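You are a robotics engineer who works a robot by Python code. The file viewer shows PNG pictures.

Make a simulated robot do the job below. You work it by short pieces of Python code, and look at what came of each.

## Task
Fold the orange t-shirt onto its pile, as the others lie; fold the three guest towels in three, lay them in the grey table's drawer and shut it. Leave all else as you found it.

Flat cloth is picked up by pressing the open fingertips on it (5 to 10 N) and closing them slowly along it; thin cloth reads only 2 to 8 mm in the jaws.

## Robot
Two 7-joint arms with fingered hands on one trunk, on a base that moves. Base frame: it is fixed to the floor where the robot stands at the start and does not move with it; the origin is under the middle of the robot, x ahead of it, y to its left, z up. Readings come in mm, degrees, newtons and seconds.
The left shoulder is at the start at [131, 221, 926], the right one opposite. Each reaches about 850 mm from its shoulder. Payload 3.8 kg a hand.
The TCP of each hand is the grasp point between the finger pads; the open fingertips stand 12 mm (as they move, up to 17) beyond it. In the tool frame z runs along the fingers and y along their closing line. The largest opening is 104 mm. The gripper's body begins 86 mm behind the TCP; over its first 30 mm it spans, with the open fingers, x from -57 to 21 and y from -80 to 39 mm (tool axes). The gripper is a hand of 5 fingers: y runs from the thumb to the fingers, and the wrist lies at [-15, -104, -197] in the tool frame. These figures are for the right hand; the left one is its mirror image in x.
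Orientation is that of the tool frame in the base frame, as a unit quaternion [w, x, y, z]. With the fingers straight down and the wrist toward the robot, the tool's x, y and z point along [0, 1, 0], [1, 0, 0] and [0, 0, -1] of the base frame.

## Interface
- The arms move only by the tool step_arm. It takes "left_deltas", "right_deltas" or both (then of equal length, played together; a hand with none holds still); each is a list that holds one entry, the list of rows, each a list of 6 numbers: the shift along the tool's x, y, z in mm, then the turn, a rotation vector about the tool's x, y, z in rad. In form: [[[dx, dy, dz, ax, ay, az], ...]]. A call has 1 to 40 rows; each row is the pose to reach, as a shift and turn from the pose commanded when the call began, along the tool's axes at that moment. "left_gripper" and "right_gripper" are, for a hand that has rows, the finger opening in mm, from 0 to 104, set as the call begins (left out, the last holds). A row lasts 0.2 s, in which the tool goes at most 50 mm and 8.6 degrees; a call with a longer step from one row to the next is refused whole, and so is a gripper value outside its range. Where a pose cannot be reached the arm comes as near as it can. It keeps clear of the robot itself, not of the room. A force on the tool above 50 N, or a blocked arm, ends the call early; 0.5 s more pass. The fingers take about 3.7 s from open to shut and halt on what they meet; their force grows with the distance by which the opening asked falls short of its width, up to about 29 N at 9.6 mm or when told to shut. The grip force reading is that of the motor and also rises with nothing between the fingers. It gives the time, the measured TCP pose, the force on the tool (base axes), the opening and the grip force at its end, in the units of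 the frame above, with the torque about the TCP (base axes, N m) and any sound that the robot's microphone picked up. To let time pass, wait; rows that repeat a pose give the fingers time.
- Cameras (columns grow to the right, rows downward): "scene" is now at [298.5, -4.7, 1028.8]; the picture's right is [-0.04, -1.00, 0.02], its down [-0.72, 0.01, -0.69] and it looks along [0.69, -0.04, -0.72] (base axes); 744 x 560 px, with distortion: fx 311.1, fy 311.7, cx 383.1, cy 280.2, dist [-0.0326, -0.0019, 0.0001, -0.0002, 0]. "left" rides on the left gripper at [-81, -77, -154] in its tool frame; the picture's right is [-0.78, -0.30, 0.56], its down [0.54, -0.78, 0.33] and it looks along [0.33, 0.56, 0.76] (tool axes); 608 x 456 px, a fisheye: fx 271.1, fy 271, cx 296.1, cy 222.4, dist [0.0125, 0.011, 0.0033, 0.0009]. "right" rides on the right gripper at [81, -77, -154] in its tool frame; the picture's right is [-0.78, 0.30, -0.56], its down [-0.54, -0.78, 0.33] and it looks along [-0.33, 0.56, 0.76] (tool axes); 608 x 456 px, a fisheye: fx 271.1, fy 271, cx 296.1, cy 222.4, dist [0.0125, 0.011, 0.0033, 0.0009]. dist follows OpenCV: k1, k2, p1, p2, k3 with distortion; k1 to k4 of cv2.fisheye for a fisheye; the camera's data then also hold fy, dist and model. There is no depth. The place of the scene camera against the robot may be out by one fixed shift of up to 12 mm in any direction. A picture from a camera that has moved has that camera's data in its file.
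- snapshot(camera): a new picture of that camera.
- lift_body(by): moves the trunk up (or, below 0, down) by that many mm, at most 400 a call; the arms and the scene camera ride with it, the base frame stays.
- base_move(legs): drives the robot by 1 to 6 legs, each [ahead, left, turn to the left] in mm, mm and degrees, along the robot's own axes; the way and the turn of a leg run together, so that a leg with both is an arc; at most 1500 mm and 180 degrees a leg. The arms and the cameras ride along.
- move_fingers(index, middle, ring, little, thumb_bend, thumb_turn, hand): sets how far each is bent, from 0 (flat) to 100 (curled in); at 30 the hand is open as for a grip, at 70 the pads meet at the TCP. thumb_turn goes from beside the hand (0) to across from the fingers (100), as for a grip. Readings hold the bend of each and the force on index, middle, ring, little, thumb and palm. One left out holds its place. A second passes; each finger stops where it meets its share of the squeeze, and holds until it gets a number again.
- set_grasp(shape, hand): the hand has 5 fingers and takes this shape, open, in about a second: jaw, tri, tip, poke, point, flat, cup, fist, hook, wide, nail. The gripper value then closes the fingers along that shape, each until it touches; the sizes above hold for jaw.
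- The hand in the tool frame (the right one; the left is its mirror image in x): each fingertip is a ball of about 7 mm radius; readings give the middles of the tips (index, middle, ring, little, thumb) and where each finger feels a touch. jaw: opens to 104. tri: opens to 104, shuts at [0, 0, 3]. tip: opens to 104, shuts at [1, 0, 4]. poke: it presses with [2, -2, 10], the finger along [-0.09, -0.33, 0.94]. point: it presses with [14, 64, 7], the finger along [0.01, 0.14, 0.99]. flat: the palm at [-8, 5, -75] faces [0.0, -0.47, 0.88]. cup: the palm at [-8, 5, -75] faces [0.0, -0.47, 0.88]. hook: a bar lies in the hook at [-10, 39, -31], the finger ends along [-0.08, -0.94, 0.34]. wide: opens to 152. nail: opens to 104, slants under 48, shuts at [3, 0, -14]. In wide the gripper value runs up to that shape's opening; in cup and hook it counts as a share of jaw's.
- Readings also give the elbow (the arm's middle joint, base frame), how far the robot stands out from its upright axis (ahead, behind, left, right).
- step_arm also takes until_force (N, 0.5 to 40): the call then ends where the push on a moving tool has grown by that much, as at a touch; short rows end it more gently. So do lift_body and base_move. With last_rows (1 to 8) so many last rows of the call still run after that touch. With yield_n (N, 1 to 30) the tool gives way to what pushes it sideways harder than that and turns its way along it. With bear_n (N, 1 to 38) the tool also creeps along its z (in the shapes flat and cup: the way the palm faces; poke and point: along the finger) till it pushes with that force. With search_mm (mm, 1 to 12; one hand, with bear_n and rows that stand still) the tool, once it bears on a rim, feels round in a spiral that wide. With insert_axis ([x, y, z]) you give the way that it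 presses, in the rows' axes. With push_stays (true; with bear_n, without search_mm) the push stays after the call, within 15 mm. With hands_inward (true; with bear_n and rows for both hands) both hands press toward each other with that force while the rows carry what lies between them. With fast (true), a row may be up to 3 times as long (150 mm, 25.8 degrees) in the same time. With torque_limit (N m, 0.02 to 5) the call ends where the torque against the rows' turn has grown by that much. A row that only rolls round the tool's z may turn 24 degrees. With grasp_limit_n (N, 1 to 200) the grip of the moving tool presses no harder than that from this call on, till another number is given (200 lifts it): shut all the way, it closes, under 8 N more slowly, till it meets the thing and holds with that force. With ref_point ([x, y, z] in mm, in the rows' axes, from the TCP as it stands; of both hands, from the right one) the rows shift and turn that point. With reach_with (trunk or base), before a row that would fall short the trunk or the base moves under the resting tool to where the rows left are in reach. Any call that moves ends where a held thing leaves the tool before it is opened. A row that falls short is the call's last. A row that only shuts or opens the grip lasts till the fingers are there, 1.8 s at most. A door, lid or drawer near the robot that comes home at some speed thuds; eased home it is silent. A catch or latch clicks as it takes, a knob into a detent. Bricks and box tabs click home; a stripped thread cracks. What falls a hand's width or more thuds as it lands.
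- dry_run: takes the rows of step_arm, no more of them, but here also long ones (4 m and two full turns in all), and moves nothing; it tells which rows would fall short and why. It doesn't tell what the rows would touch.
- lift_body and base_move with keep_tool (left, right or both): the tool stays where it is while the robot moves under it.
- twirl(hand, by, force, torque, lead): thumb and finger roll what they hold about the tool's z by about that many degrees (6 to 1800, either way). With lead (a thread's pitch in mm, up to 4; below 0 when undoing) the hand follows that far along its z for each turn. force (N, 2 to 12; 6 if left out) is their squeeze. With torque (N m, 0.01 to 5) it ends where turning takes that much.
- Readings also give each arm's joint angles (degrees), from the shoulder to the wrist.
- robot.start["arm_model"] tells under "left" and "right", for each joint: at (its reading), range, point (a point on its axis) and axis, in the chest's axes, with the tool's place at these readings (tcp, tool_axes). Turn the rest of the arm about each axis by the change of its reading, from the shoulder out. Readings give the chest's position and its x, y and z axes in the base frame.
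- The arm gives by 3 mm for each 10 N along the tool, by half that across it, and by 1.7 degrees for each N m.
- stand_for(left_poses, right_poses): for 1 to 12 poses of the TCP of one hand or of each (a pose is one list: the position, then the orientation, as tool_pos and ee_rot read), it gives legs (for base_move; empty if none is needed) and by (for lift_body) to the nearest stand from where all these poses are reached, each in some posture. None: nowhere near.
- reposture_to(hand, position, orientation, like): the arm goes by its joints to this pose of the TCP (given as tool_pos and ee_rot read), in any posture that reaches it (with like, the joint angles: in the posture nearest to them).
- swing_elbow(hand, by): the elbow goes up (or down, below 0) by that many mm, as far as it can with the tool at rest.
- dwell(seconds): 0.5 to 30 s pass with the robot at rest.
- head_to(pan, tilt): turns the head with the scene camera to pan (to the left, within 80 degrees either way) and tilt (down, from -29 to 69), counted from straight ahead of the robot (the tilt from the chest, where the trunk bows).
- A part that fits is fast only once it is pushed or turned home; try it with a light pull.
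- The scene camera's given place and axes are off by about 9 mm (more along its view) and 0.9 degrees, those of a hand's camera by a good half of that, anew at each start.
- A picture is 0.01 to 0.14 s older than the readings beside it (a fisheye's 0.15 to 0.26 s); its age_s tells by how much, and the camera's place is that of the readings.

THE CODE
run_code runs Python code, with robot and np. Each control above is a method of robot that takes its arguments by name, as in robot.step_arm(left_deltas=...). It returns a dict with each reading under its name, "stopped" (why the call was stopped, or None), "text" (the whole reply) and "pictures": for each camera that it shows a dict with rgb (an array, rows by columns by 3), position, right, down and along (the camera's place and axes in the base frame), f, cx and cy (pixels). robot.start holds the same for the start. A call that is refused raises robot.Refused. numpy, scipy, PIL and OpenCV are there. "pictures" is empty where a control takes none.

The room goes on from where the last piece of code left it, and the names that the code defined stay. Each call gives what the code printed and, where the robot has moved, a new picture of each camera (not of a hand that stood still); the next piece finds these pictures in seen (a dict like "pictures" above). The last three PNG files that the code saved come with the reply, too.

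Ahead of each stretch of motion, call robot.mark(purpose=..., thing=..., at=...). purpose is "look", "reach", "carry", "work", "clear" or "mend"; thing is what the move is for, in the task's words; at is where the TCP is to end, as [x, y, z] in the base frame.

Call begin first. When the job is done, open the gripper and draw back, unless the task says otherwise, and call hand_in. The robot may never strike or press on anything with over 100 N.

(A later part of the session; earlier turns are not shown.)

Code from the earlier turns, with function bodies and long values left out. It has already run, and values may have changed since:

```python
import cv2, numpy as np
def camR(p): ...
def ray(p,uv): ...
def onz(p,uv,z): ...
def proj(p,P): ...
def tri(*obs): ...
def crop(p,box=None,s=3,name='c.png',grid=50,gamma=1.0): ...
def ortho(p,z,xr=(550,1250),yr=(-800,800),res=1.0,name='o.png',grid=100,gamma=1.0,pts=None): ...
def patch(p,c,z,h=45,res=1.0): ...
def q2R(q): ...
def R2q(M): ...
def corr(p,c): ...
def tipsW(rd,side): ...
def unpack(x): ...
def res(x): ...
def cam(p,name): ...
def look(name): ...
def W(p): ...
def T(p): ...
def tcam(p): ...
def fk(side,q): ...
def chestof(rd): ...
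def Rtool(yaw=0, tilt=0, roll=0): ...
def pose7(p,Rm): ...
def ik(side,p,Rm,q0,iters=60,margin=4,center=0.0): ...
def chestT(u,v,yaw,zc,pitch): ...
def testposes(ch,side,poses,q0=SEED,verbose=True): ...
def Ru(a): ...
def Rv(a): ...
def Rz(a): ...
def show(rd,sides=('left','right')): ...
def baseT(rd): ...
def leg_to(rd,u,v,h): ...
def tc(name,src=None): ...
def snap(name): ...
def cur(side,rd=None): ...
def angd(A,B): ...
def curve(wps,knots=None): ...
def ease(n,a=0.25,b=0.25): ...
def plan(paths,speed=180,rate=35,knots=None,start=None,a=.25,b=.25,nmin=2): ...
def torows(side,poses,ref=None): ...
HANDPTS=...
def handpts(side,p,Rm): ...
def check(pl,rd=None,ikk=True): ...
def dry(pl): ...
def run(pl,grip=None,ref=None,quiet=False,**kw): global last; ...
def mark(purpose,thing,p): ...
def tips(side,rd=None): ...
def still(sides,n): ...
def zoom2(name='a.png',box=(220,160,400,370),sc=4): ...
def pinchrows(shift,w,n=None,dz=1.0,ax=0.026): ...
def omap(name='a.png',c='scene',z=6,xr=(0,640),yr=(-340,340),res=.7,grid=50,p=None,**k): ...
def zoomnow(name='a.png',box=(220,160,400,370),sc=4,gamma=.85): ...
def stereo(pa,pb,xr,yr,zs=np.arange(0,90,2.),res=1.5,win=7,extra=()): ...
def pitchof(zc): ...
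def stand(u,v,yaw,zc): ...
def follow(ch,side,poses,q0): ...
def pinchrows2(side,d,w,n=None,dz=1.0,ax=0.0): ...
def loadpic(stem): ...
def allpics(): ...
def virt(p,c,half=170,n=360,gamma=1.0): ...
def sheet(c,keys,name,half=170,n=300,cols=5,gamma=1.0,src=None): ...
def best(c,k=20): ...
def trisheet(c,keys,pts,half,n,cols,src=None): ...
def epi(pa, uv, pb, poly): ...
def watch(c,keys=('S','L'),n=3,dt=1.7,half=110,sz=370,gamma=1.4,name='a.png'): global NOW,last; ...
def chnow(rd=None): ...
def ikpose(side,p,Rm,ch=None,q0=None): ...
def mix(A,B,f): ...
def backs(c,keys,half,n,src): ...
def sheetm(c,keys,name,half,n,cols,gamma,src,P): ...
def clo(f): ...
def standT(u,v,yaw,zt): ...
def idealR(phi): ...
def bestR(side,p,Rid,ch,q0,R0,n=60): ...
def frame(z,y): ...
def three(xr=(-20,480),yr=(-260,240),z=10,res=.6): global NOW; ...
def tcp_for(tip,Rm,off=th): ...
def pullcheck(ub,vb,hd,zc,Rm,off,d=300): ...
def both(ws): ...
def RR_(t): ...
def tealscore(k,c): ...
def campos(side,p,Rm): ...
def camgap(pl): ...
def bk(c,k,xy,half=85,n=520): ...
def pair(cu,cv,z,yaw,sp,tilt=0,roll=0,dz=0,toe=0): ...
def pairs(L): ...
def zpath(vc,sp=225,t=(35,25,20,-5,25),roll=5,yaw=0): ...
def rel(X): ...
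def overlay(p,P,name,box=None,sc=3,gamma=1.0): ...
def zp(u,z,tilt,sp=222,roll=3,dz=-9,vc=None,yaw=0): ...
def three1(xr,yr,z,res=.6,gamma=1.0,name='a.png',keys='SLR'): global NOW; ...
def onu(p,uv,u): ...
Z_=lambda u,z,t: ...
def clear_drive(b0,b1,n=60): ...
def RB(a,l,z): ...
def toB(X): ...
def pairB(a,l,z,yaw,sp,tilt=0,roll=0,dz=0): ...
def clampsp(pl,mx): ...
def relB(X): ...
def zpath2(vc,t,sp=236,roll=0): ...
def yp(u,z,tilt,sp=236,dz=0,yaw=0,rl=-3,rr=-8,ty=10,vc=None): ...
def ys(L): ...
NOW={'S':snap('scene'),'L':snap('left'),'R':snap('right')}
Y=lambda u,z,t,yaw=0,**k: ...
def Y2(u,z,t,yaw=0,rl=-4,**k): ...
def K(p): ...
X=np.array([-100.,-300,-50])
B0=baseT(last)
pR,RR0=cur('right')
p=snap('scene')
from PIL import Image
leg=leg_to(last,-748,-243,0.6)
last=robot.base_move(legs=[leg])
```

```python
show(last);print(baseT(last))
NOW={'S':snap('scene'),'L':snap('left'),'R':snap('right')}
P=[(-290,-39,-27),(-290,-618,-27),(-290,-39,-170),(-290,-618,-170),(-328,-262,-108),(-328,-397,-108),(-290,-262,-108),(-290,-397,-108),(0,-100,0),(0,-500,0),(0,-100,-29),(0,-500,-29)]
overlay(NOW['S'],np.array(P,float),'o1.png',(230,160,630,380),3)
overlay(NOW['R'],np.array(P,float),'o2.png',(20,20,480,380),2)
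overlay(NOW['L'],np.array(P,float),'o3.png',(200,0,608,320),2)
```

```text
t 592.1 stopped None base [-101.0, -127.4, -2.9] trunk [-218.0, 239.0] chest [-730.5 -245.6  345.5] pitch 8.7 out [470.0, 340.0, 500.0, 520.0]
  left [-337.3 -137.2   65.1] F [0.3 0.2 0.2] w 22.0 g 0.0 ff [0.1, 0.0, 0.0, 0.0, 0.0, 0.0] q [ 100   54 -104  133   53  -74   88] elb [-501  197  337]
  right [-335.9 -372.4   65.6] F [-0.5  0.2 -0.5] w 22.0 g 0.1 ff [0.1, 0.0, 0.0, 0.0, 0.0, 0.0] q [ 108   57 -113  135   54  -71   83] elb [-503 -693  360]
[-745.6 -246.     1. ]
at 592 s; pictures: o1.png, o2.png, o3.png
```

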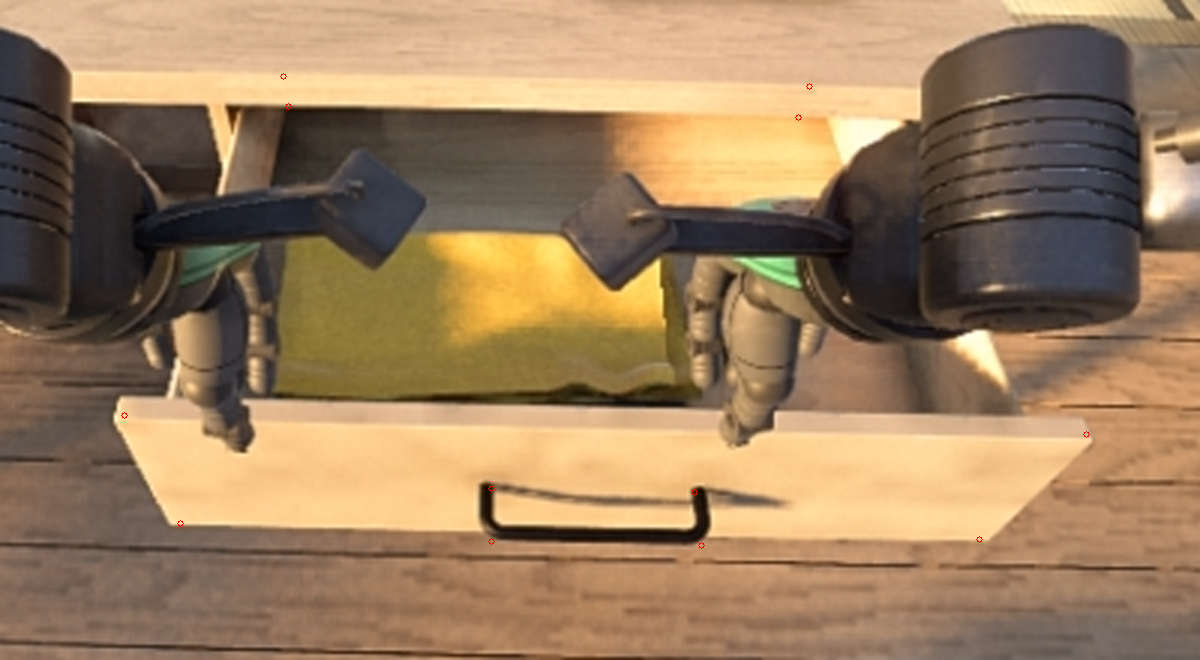

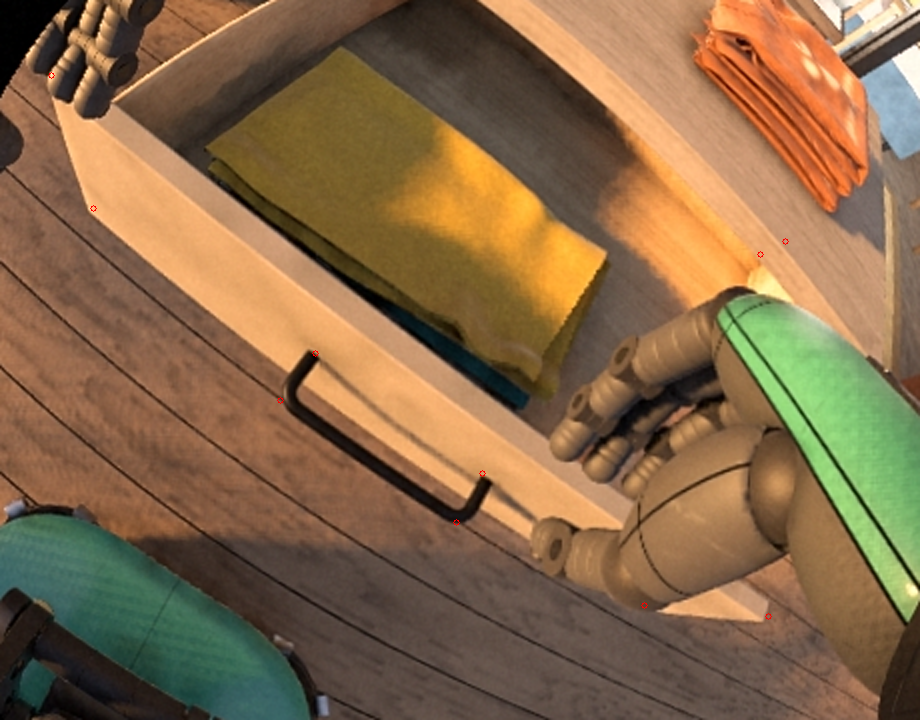

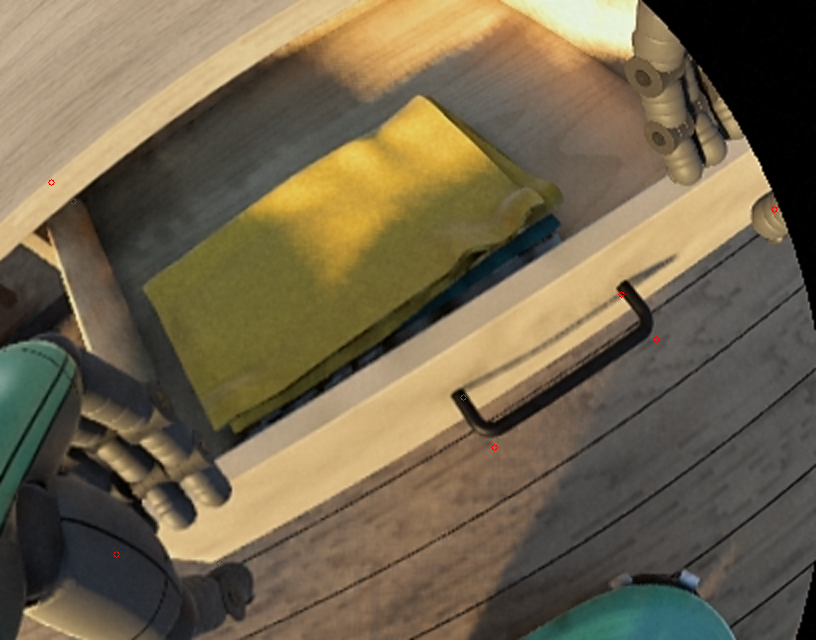

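```python
vv=-442
A=[(np.array([-348.,-405,10]),Rtool(0,4)),(np.array([-343.,-436,-48]),Rtool(0,23)),(np.array([-323.,vv,-82]),Rtool(0,37))]
plA=plan({'right':A},speed=170,rate=40)
B=[(np.array([-180.,vv,-82]),Rtool(0,43)),(np.array([-48.,vv,-82]),Rtool(0,48))]
plB=plan({'right':B},speed=130,rate=30,start={'right':A[-1]},a=.3,b=.3)
C=[(np.array([-12.,vv,-82]),Rtool(0,48))]
plC=plan({'right':C},speed=25,start={'right':B[-1]})
allp=plA['right']+plB['right']+plC['right']
we,mg,Q,E=follow(chnow(),'right',allp,last['right_joint angles'])
print(len(plA['right']),len(plB['right']),we,np.round(mg));print(np.round(Q[::3]).astype(int));print(np.round(E[::3]).astype(int))
F=np.array([[6,18,4],[6,33,-15],[6,45,-40],[6,39,-86],[0,-19,3],[0,-45,-20],[21,-60,-55]],float)
for p,Rm in plA['right']:
    X=F@Rm.T+p;print(np.round(p),' fingers umax %.0f'%(X[:4,0].max()+9),'tipz %.0f'%X[0,2],'thumb',np.round(X[4]),np.round(X[6]))
dry({'right':allp})
```

```text
8 15 0.0035014074080527368 [ 63.  46.  14.   3. 116.  33.  20.]
[[ 107   58 -115  136   48  -71   86]
 [  92   66 -128  139   -1  -69  105]
 [  75   58 -133  122  -40  -80  127]
 [  73   55 -132  117  -42  -81  130]
 [  75   51 -128  108  -39  -75  132]
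 [  76   44 -125   95  -37  -69  136]
 [  76   36 -123   78  -37  -61  142]
 [  74   30 -121   64  -38  -56  146]
 [  74   28 -121   61  -39  -55  147]
 [  74   26 -121   56  -39  -52  149]
 [  73   23 -121   51  -39  -50  151]]
[[-509 -698  354]
 [-549 -722  306]
 [-534 -700  250]
 [-525 -690  243]
 [-507 -675  242]
 [-484 -650  238]
 [-462 -615  227]
 [-450 -586  217]
 [-448 -579  214]
 [-445 -568  211]
 [-443 -555  206]]
[-339. -378.   56.]  fingers umax -281 tipz 50 thumb [-358. -379.   55.] [-394. -359.  117.]
[-345. -391.   35.]  fingers umax -290 tipz 30 thumb [-364. -391.   32.] [-404. -371.   91.]
[-348. -406.    9.]  fingers umax -297 tipz 6 thumb [-367. -406.    4.] [-412. -385.   59.]
[-347. -421.  -17.]  fingers umax -302 tipz -17 thumb [-365. -421.  -24.] [-417. -400.   24.]
[-344. -433.  -40.]  fingers umax -307 tipz -38 thumb [-361. -433.  -50.] [-420. -412.   -9.]
[-338. -439.  -61.]  fingers umax -307 tipz -56 thumb [-354. -439.  -73.] [-417. -418.  -41.]
[-328. -442.  -76.]  fingers umax -300 tipz -69 thumb [-342. -442.  -89.] [-409. -421.  -64.]
[-323. -442.  -82.]  fingers umax -297 tipz -74 thumb [-336. -442.  -96.] [-404. -421.  -74.]
every row is in reach
right fingertips at the last pose, as now bent (base frame): [[632.0, -368.0, 728.0], [631.0, -385.0, 728.0], [627.0, -401.0, 731.0], [619.0, -416.0, 740.0], [607.0, -372.0, 701.0]]
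at 592 s; pictures: scene
```

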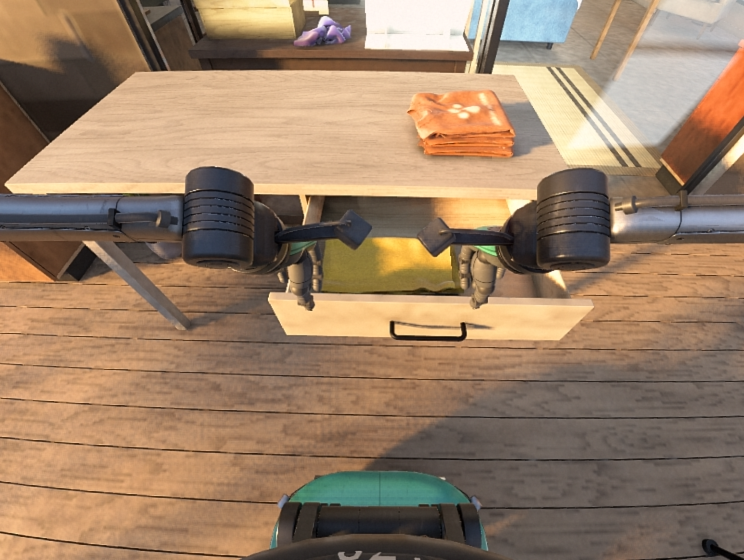

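```python
plA=plan({'right':A},speed=150,rate=32)
mark('reach','drawer',A[-1][0])
run(plA);print(np.round(tips('right')))
```

```text
t 594.5 stopped None base [-100.9, -127.4, -2.9] trunk [-218.0, 239.0] chest [-731.1 -245.7  345.6] pitch 8.6 out [470.0, 340.0, 500.0, 540.0]
  right [-324.3 -441.8  -81.1] F [-1.7  0.1 -0.1] w 22.0 g 0.0 ff [0.0, 0.7, 0.0, 0.0, 0.0, 0.0] q [  64   60 -122  120  -46  -78  125] elb [-556 -704  230]
   right off [-1.3  0.2  0.9] ang 0.2
['right_touch: [-, [-10.8, 37.8, -1.9], -, -, -]']
[[-307. -435.  -73.]
 [-309. -453.  -73.]
 [-310. -469.  -71.]
 [-316. -485.  -59.]
 [-337. -442.  -95.]]
at 594 s; pictures: scene, right
```

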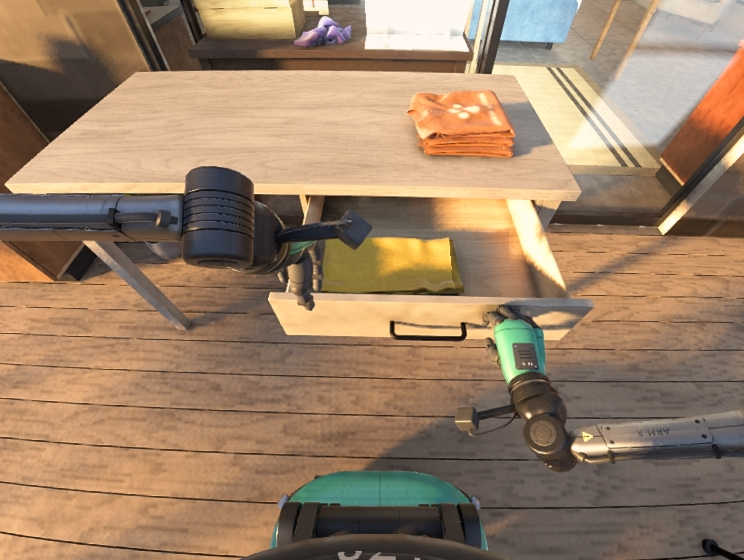

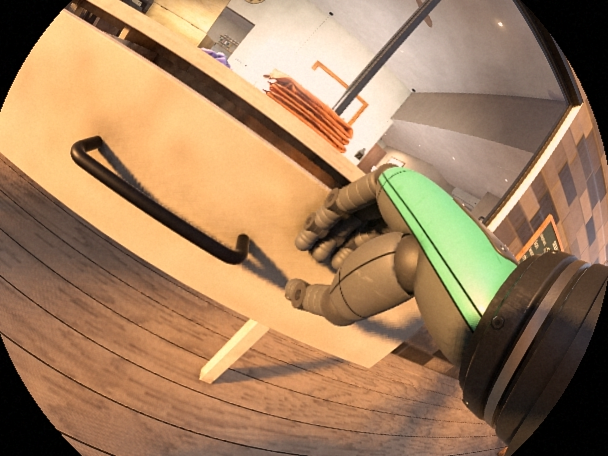

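```python
B=[(np.array([-180.,vv,-82]),Rtool(0,43)),(np.array([-52.,vv,-82]),Rtool(0,48))]
plB=plan({'right':B},speed=115,rate=30,a=.3,b=.3)
mark('work','drawer',(-26,vv,-82))
run(plB)
print(last['text'][:1500])
```

```text
t 598.3 stopped None base [-100.8, -127.4, -2.9] trunk [-218.0, 239.0] chest [-732.  -245.6  346.2] pitch 8.5 out [720.0, 340.0, 500.0, 430.0]
  right [ -57.2 -441.5  -86.7] F [-14.2   0.5  -5.3] w 22.0 g 0.1 ff [0.0, 12.9, 0.0, 0.0, 0.1, 0.0] q [  69   32 -112   64  -44  -54  143] elb [-464 -592  200]
   right off [-5.2  0.5 -4.7] ang 0.3
['right_touch: [-, [-10.8, 37.8, -1.6], -, -, -]']
clock: 598.3
left_tool_pos: [312.9, -47.0, 865.0]
left_ee_rot: [-0.038, 0.723, 0.686, -0.067]
left_wrist_force: [-0.1, 0.2, 0.0]
left_moment: [-0.04, 0.0, -0.02]
left_gripper_width: 22.0
left_grip_force: 0.0
left_shape: jaw
left_bend: [62.0, 62.0, 62.0, 62.0, 62.0, 100.0]
left_finger forces: [0.0, 0.1, 0.0, 0.0, 0.0, 0.0]
left_fingertips: [[-5.6, 17.3, 4.0], [11.0, 17.2, 3.9], [27.0, 17.8, 1.2], [41.7, 19.6, -12.2], [0.4, -19.2, 3.2]]
left_joint angles: [99.9, 53.6, -104.3, 133.0, 52.6, -74.2, 87.7]
left_elbow: [173.0, 297.9, 1137.2]
right_tool_pos: [572.4, -369.5, 712.3]
right_ee_rot: [0.295, 0.669, 0.623, 0.278]
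right_wrist_force: [-14.1, 1.5, -5.3]
right_moment: [-0.02, -0.28, -0.14]
right_gripper_width: 22.0
right_grip_force: 0.1
right_shape: jaw
right_bend: [62.0, 61.0, 62.0, 62.0, 62.0, 100.0]
right_finger forces: [0.0, 12.9, 0.0, 0.0, 0.1, 0.0]
right_fingertips: [[6.3, 18.5, 4.0], [-11.4, 17.7, 3.9], [-28.7, 19.3, 0.0], [-43.4, 19.9, -12.2], [-0.1, -19.0, 3.3]]
right_touch: [-, [-10.8, 37.8, -1.6], -, -, -]
right_joint angles: [68.8, 31.5, -111.9, 63.9, -43.8, -53.7, 143.0]
right_elbow: [155.9, -492.1, 999.0]
right joints allow a turn about the tool's z of: [280.0, -100.0]
trunk travel left (down, up): [-218.0, 239.0]
robot x, y, heading: [-100.8, -127.4, -2.9]
stands out: [720.0, 340.0, 500.0, 430.0]
chest position: [-87.4, -127.9, 1145.2]
chest axes: [[0.9874, -0.0543, -0.1485], [0.055, 0.9985, 0.0001], [0.1483, -0.0083, 0.9889]]
head pan, tilt: [0.1, 45.1]
at 598 s; pictures: scene, right
```

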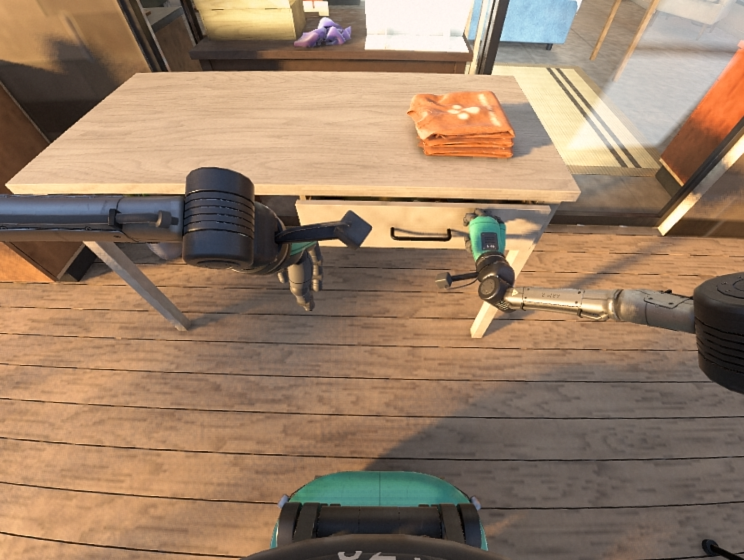

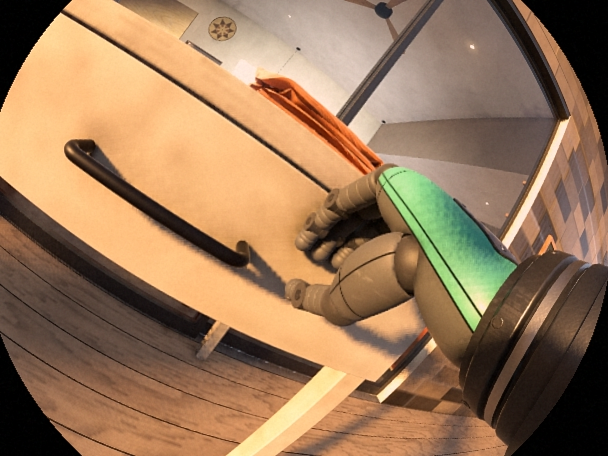

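```python
p0,R0_=cur('right')
ref=(np.array([-52.,vv,-82]),Rtool(0,48))
rows=[(np.array([u,vv,-82.]),Rtool(0,48)) for u in np.arange(-48,9,4.)]
we,mg,Q,E=follow(chnow(),'right',rows,last['right_joint angles']);print(we,np.round(Q[-1]))
run({'right':rows},ref={'right':ref},until_force=10)
print([l for l in last['text'].split('\n') if 'sound' in l.lower() or 'touch' in l.lower()])
```

```text
0.013726710364971126 [  68.   18. -112.   38.  -48.  -42.  154.]
t 600.8 stopped stopped in row 10 (right hand): the force on the tool changed by as much as was asked; the commanded pose now lies on the row's line, as far along as the tool got base [-100.6, -127.4, -2.8] trunk [-218.0, 238.0] chest [-732.3 -245.6  346.1] pitch 8.5 out [740.0, 340.0, 500.0, 400.0]
  right [ -29.1 -441.5  -86.5] F [-14.   -0.5  -3.5] w 22.2 g 0.1 ff [0.0, 12.8, 0.1, 0.0, 0.0, 0.0] q [  68   26 -110   54  -46  -50  146] elb [-457 -569  191]
   right off [-37.1   0.5  -4.5] ang 0.7
['right_touch: [-, [-10.0, 37.7, -1.0], -, -, -]', 'heard: thud', "stopped in row 10 (right hand): the force on the tool changed by as much as was asked; the commanded pose now lies on the row's line, as far along as the tool got"]
['right_touch: [-, [-10.0, 37.7, -1.0], -, -, -]']
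at 601 s; pictures: scene, right
```

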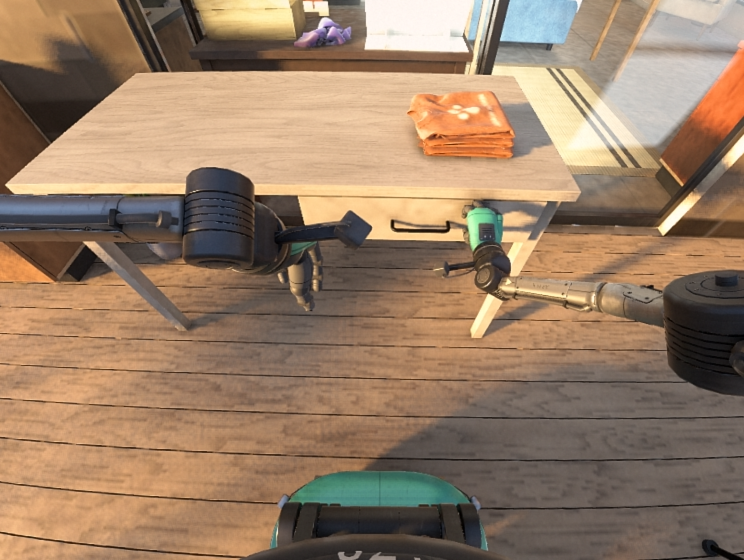

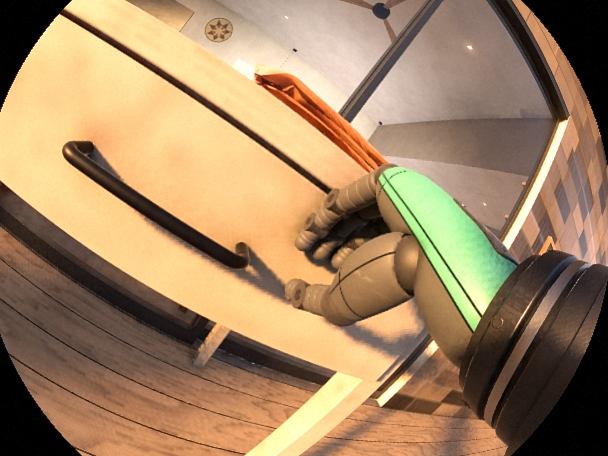

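```python
NOW={'S':snap('scene'),'L':snap('left'),'R':snap('right')}
P=[(-2,-39,-29),(-2,-618,-29),(-2,-39,-170),(-2,-618,-170),(-38,-262,-108),(-38,-397,-108),(-2,-262,-108),(-2,-397,-108),(0,-100,0),(0,-500,0),(0,-100,-29),(0,-500,-29)]
overlay(NOW['S'],np.array(P,float),'o1.png',(260,160,600,280),4)
overlay(NOW['L'],np.array(P,float),'o3.png',(100,0,500,260),3)
```

```text
at 601 s; pictures: o1.png, o3.png
```

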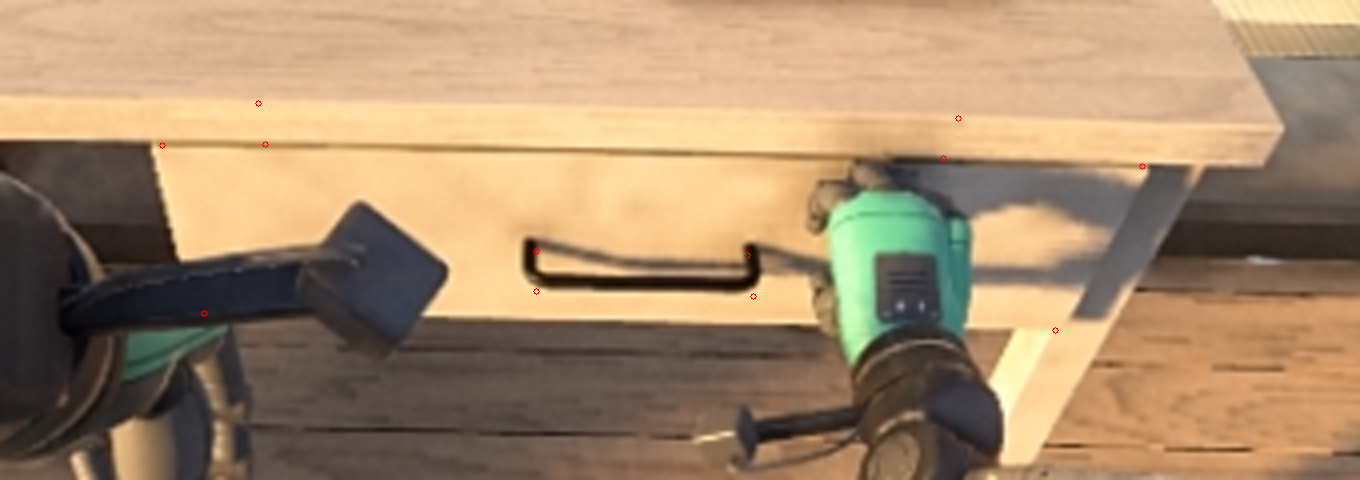

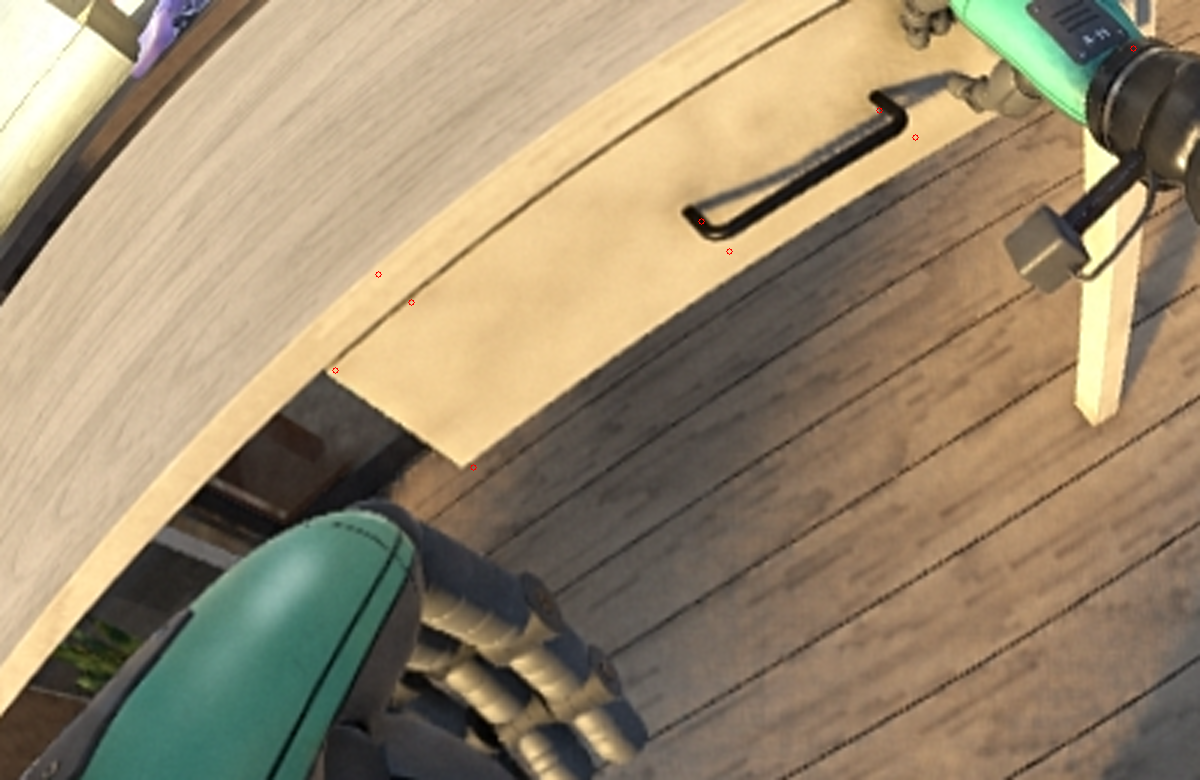

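```python
D=[(np.array([-110.,vv,-80]),Rtool(0,46)),(np.array([-260.,-435,-40]),Rtool(0,32))]
plD=plan({'right':D},speed=170,rate=30,a=.15,b=.3)
pl_,Rl_=cur('left')
plD['left']=[(pl_,Rl_)]*len(plD['right'])
check(plD)
mark('clear','drawer',D[-1][0])
run(plD,grip={'right':70,'left':70})
NOW={'S':snap('scene'),'L':snap('left'),'R':snap('right')}
Image.fromarray(NOW['S']['rgb']).resize((1488,1120),Image.BICUBIC).save('final.png')
overlay(NOW['S'],[],'pile.png',(390,70,540,175),7)
```

```text
right rows 9 body zmin -103 ikerr 0 elbow zmin 195 qend [  72   61 -115  121  -29  -67  116]
left rows 9 body zmin 104 ikerr 0 elbow zmin 338 qend [ 100   53 -104  133   53  -74   88]
t 603.1 stopped None base [-100.8, -127.4, -2.9] trunk [-218.0, 238.0] chest [-731.2 -245.5  346.2] pitch 8.6 out [540.0, 340.0, 500.0, 540.0]
  right [-255.1 -437.5  -35. ] F [-0.9  0.1  0. ] w 70.5 g 0.2 ff [0.0, 0.0, 0.1, 0.0, 0.0, 0.0] q [  74   62 -115  121  -28  -66  114] elb [-545 -709  261]
  left [-337.7 -137.3   65.2] F [ 0.4  0.2 -0.2] w 69.3 g 0.0 ff [0.0, 0.1, 0.0, 0.0, 0.1, 0.0] q [ 100   54 -104  133   53  -74   88] elb [-501  197  338]
   right off [ 4.9 -2.5  5. ] ang 0.8
   left off [ 0.7  0.2 -0.7] ang 0.0
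at 603 s; pictures: scene, right, left, final.png, pile.png
```

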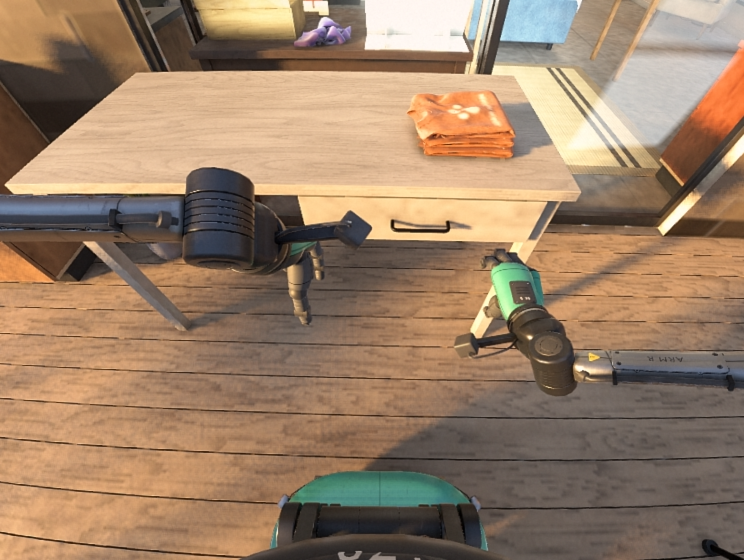

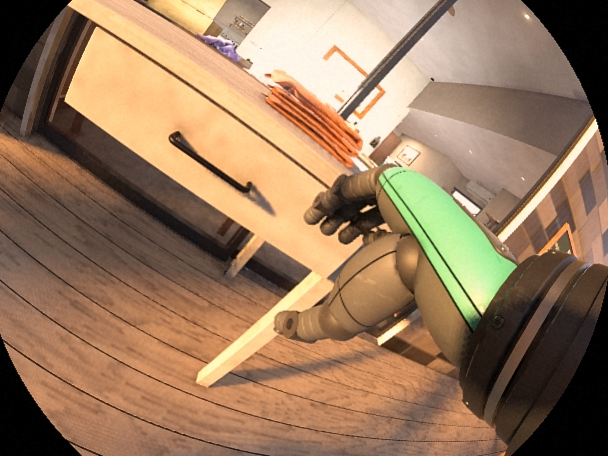

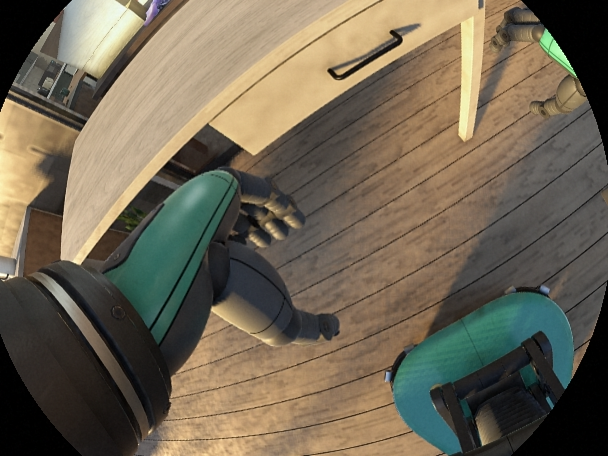

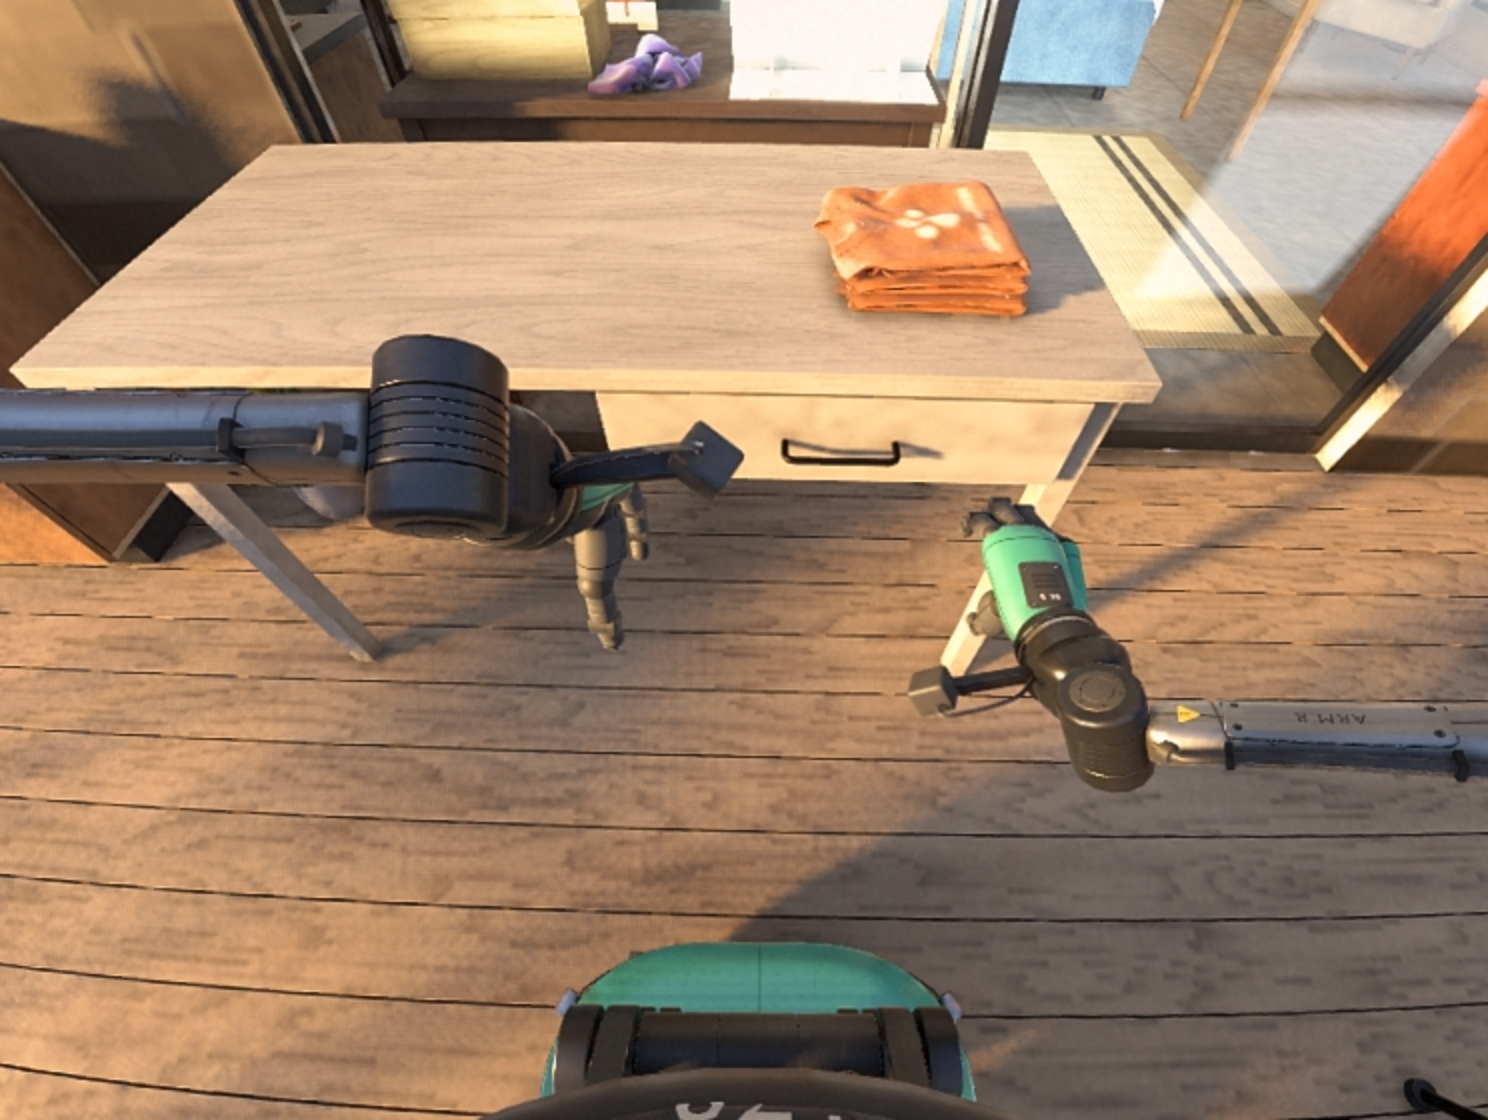

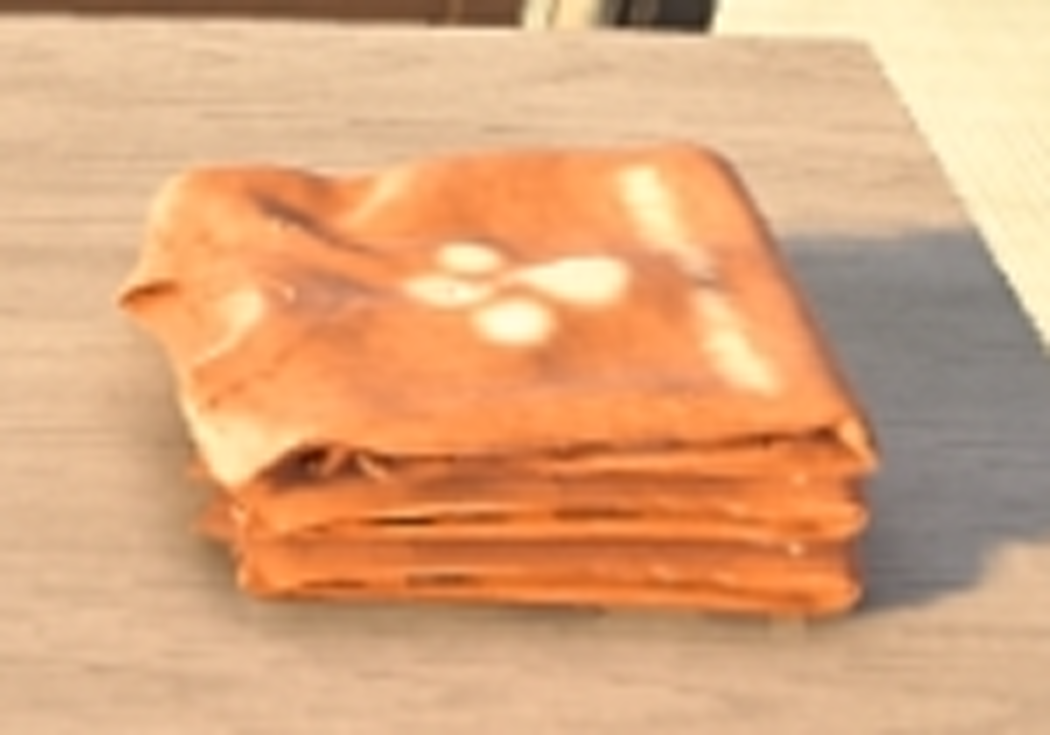

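Request:
hand_in()

```text
Handed in.
```

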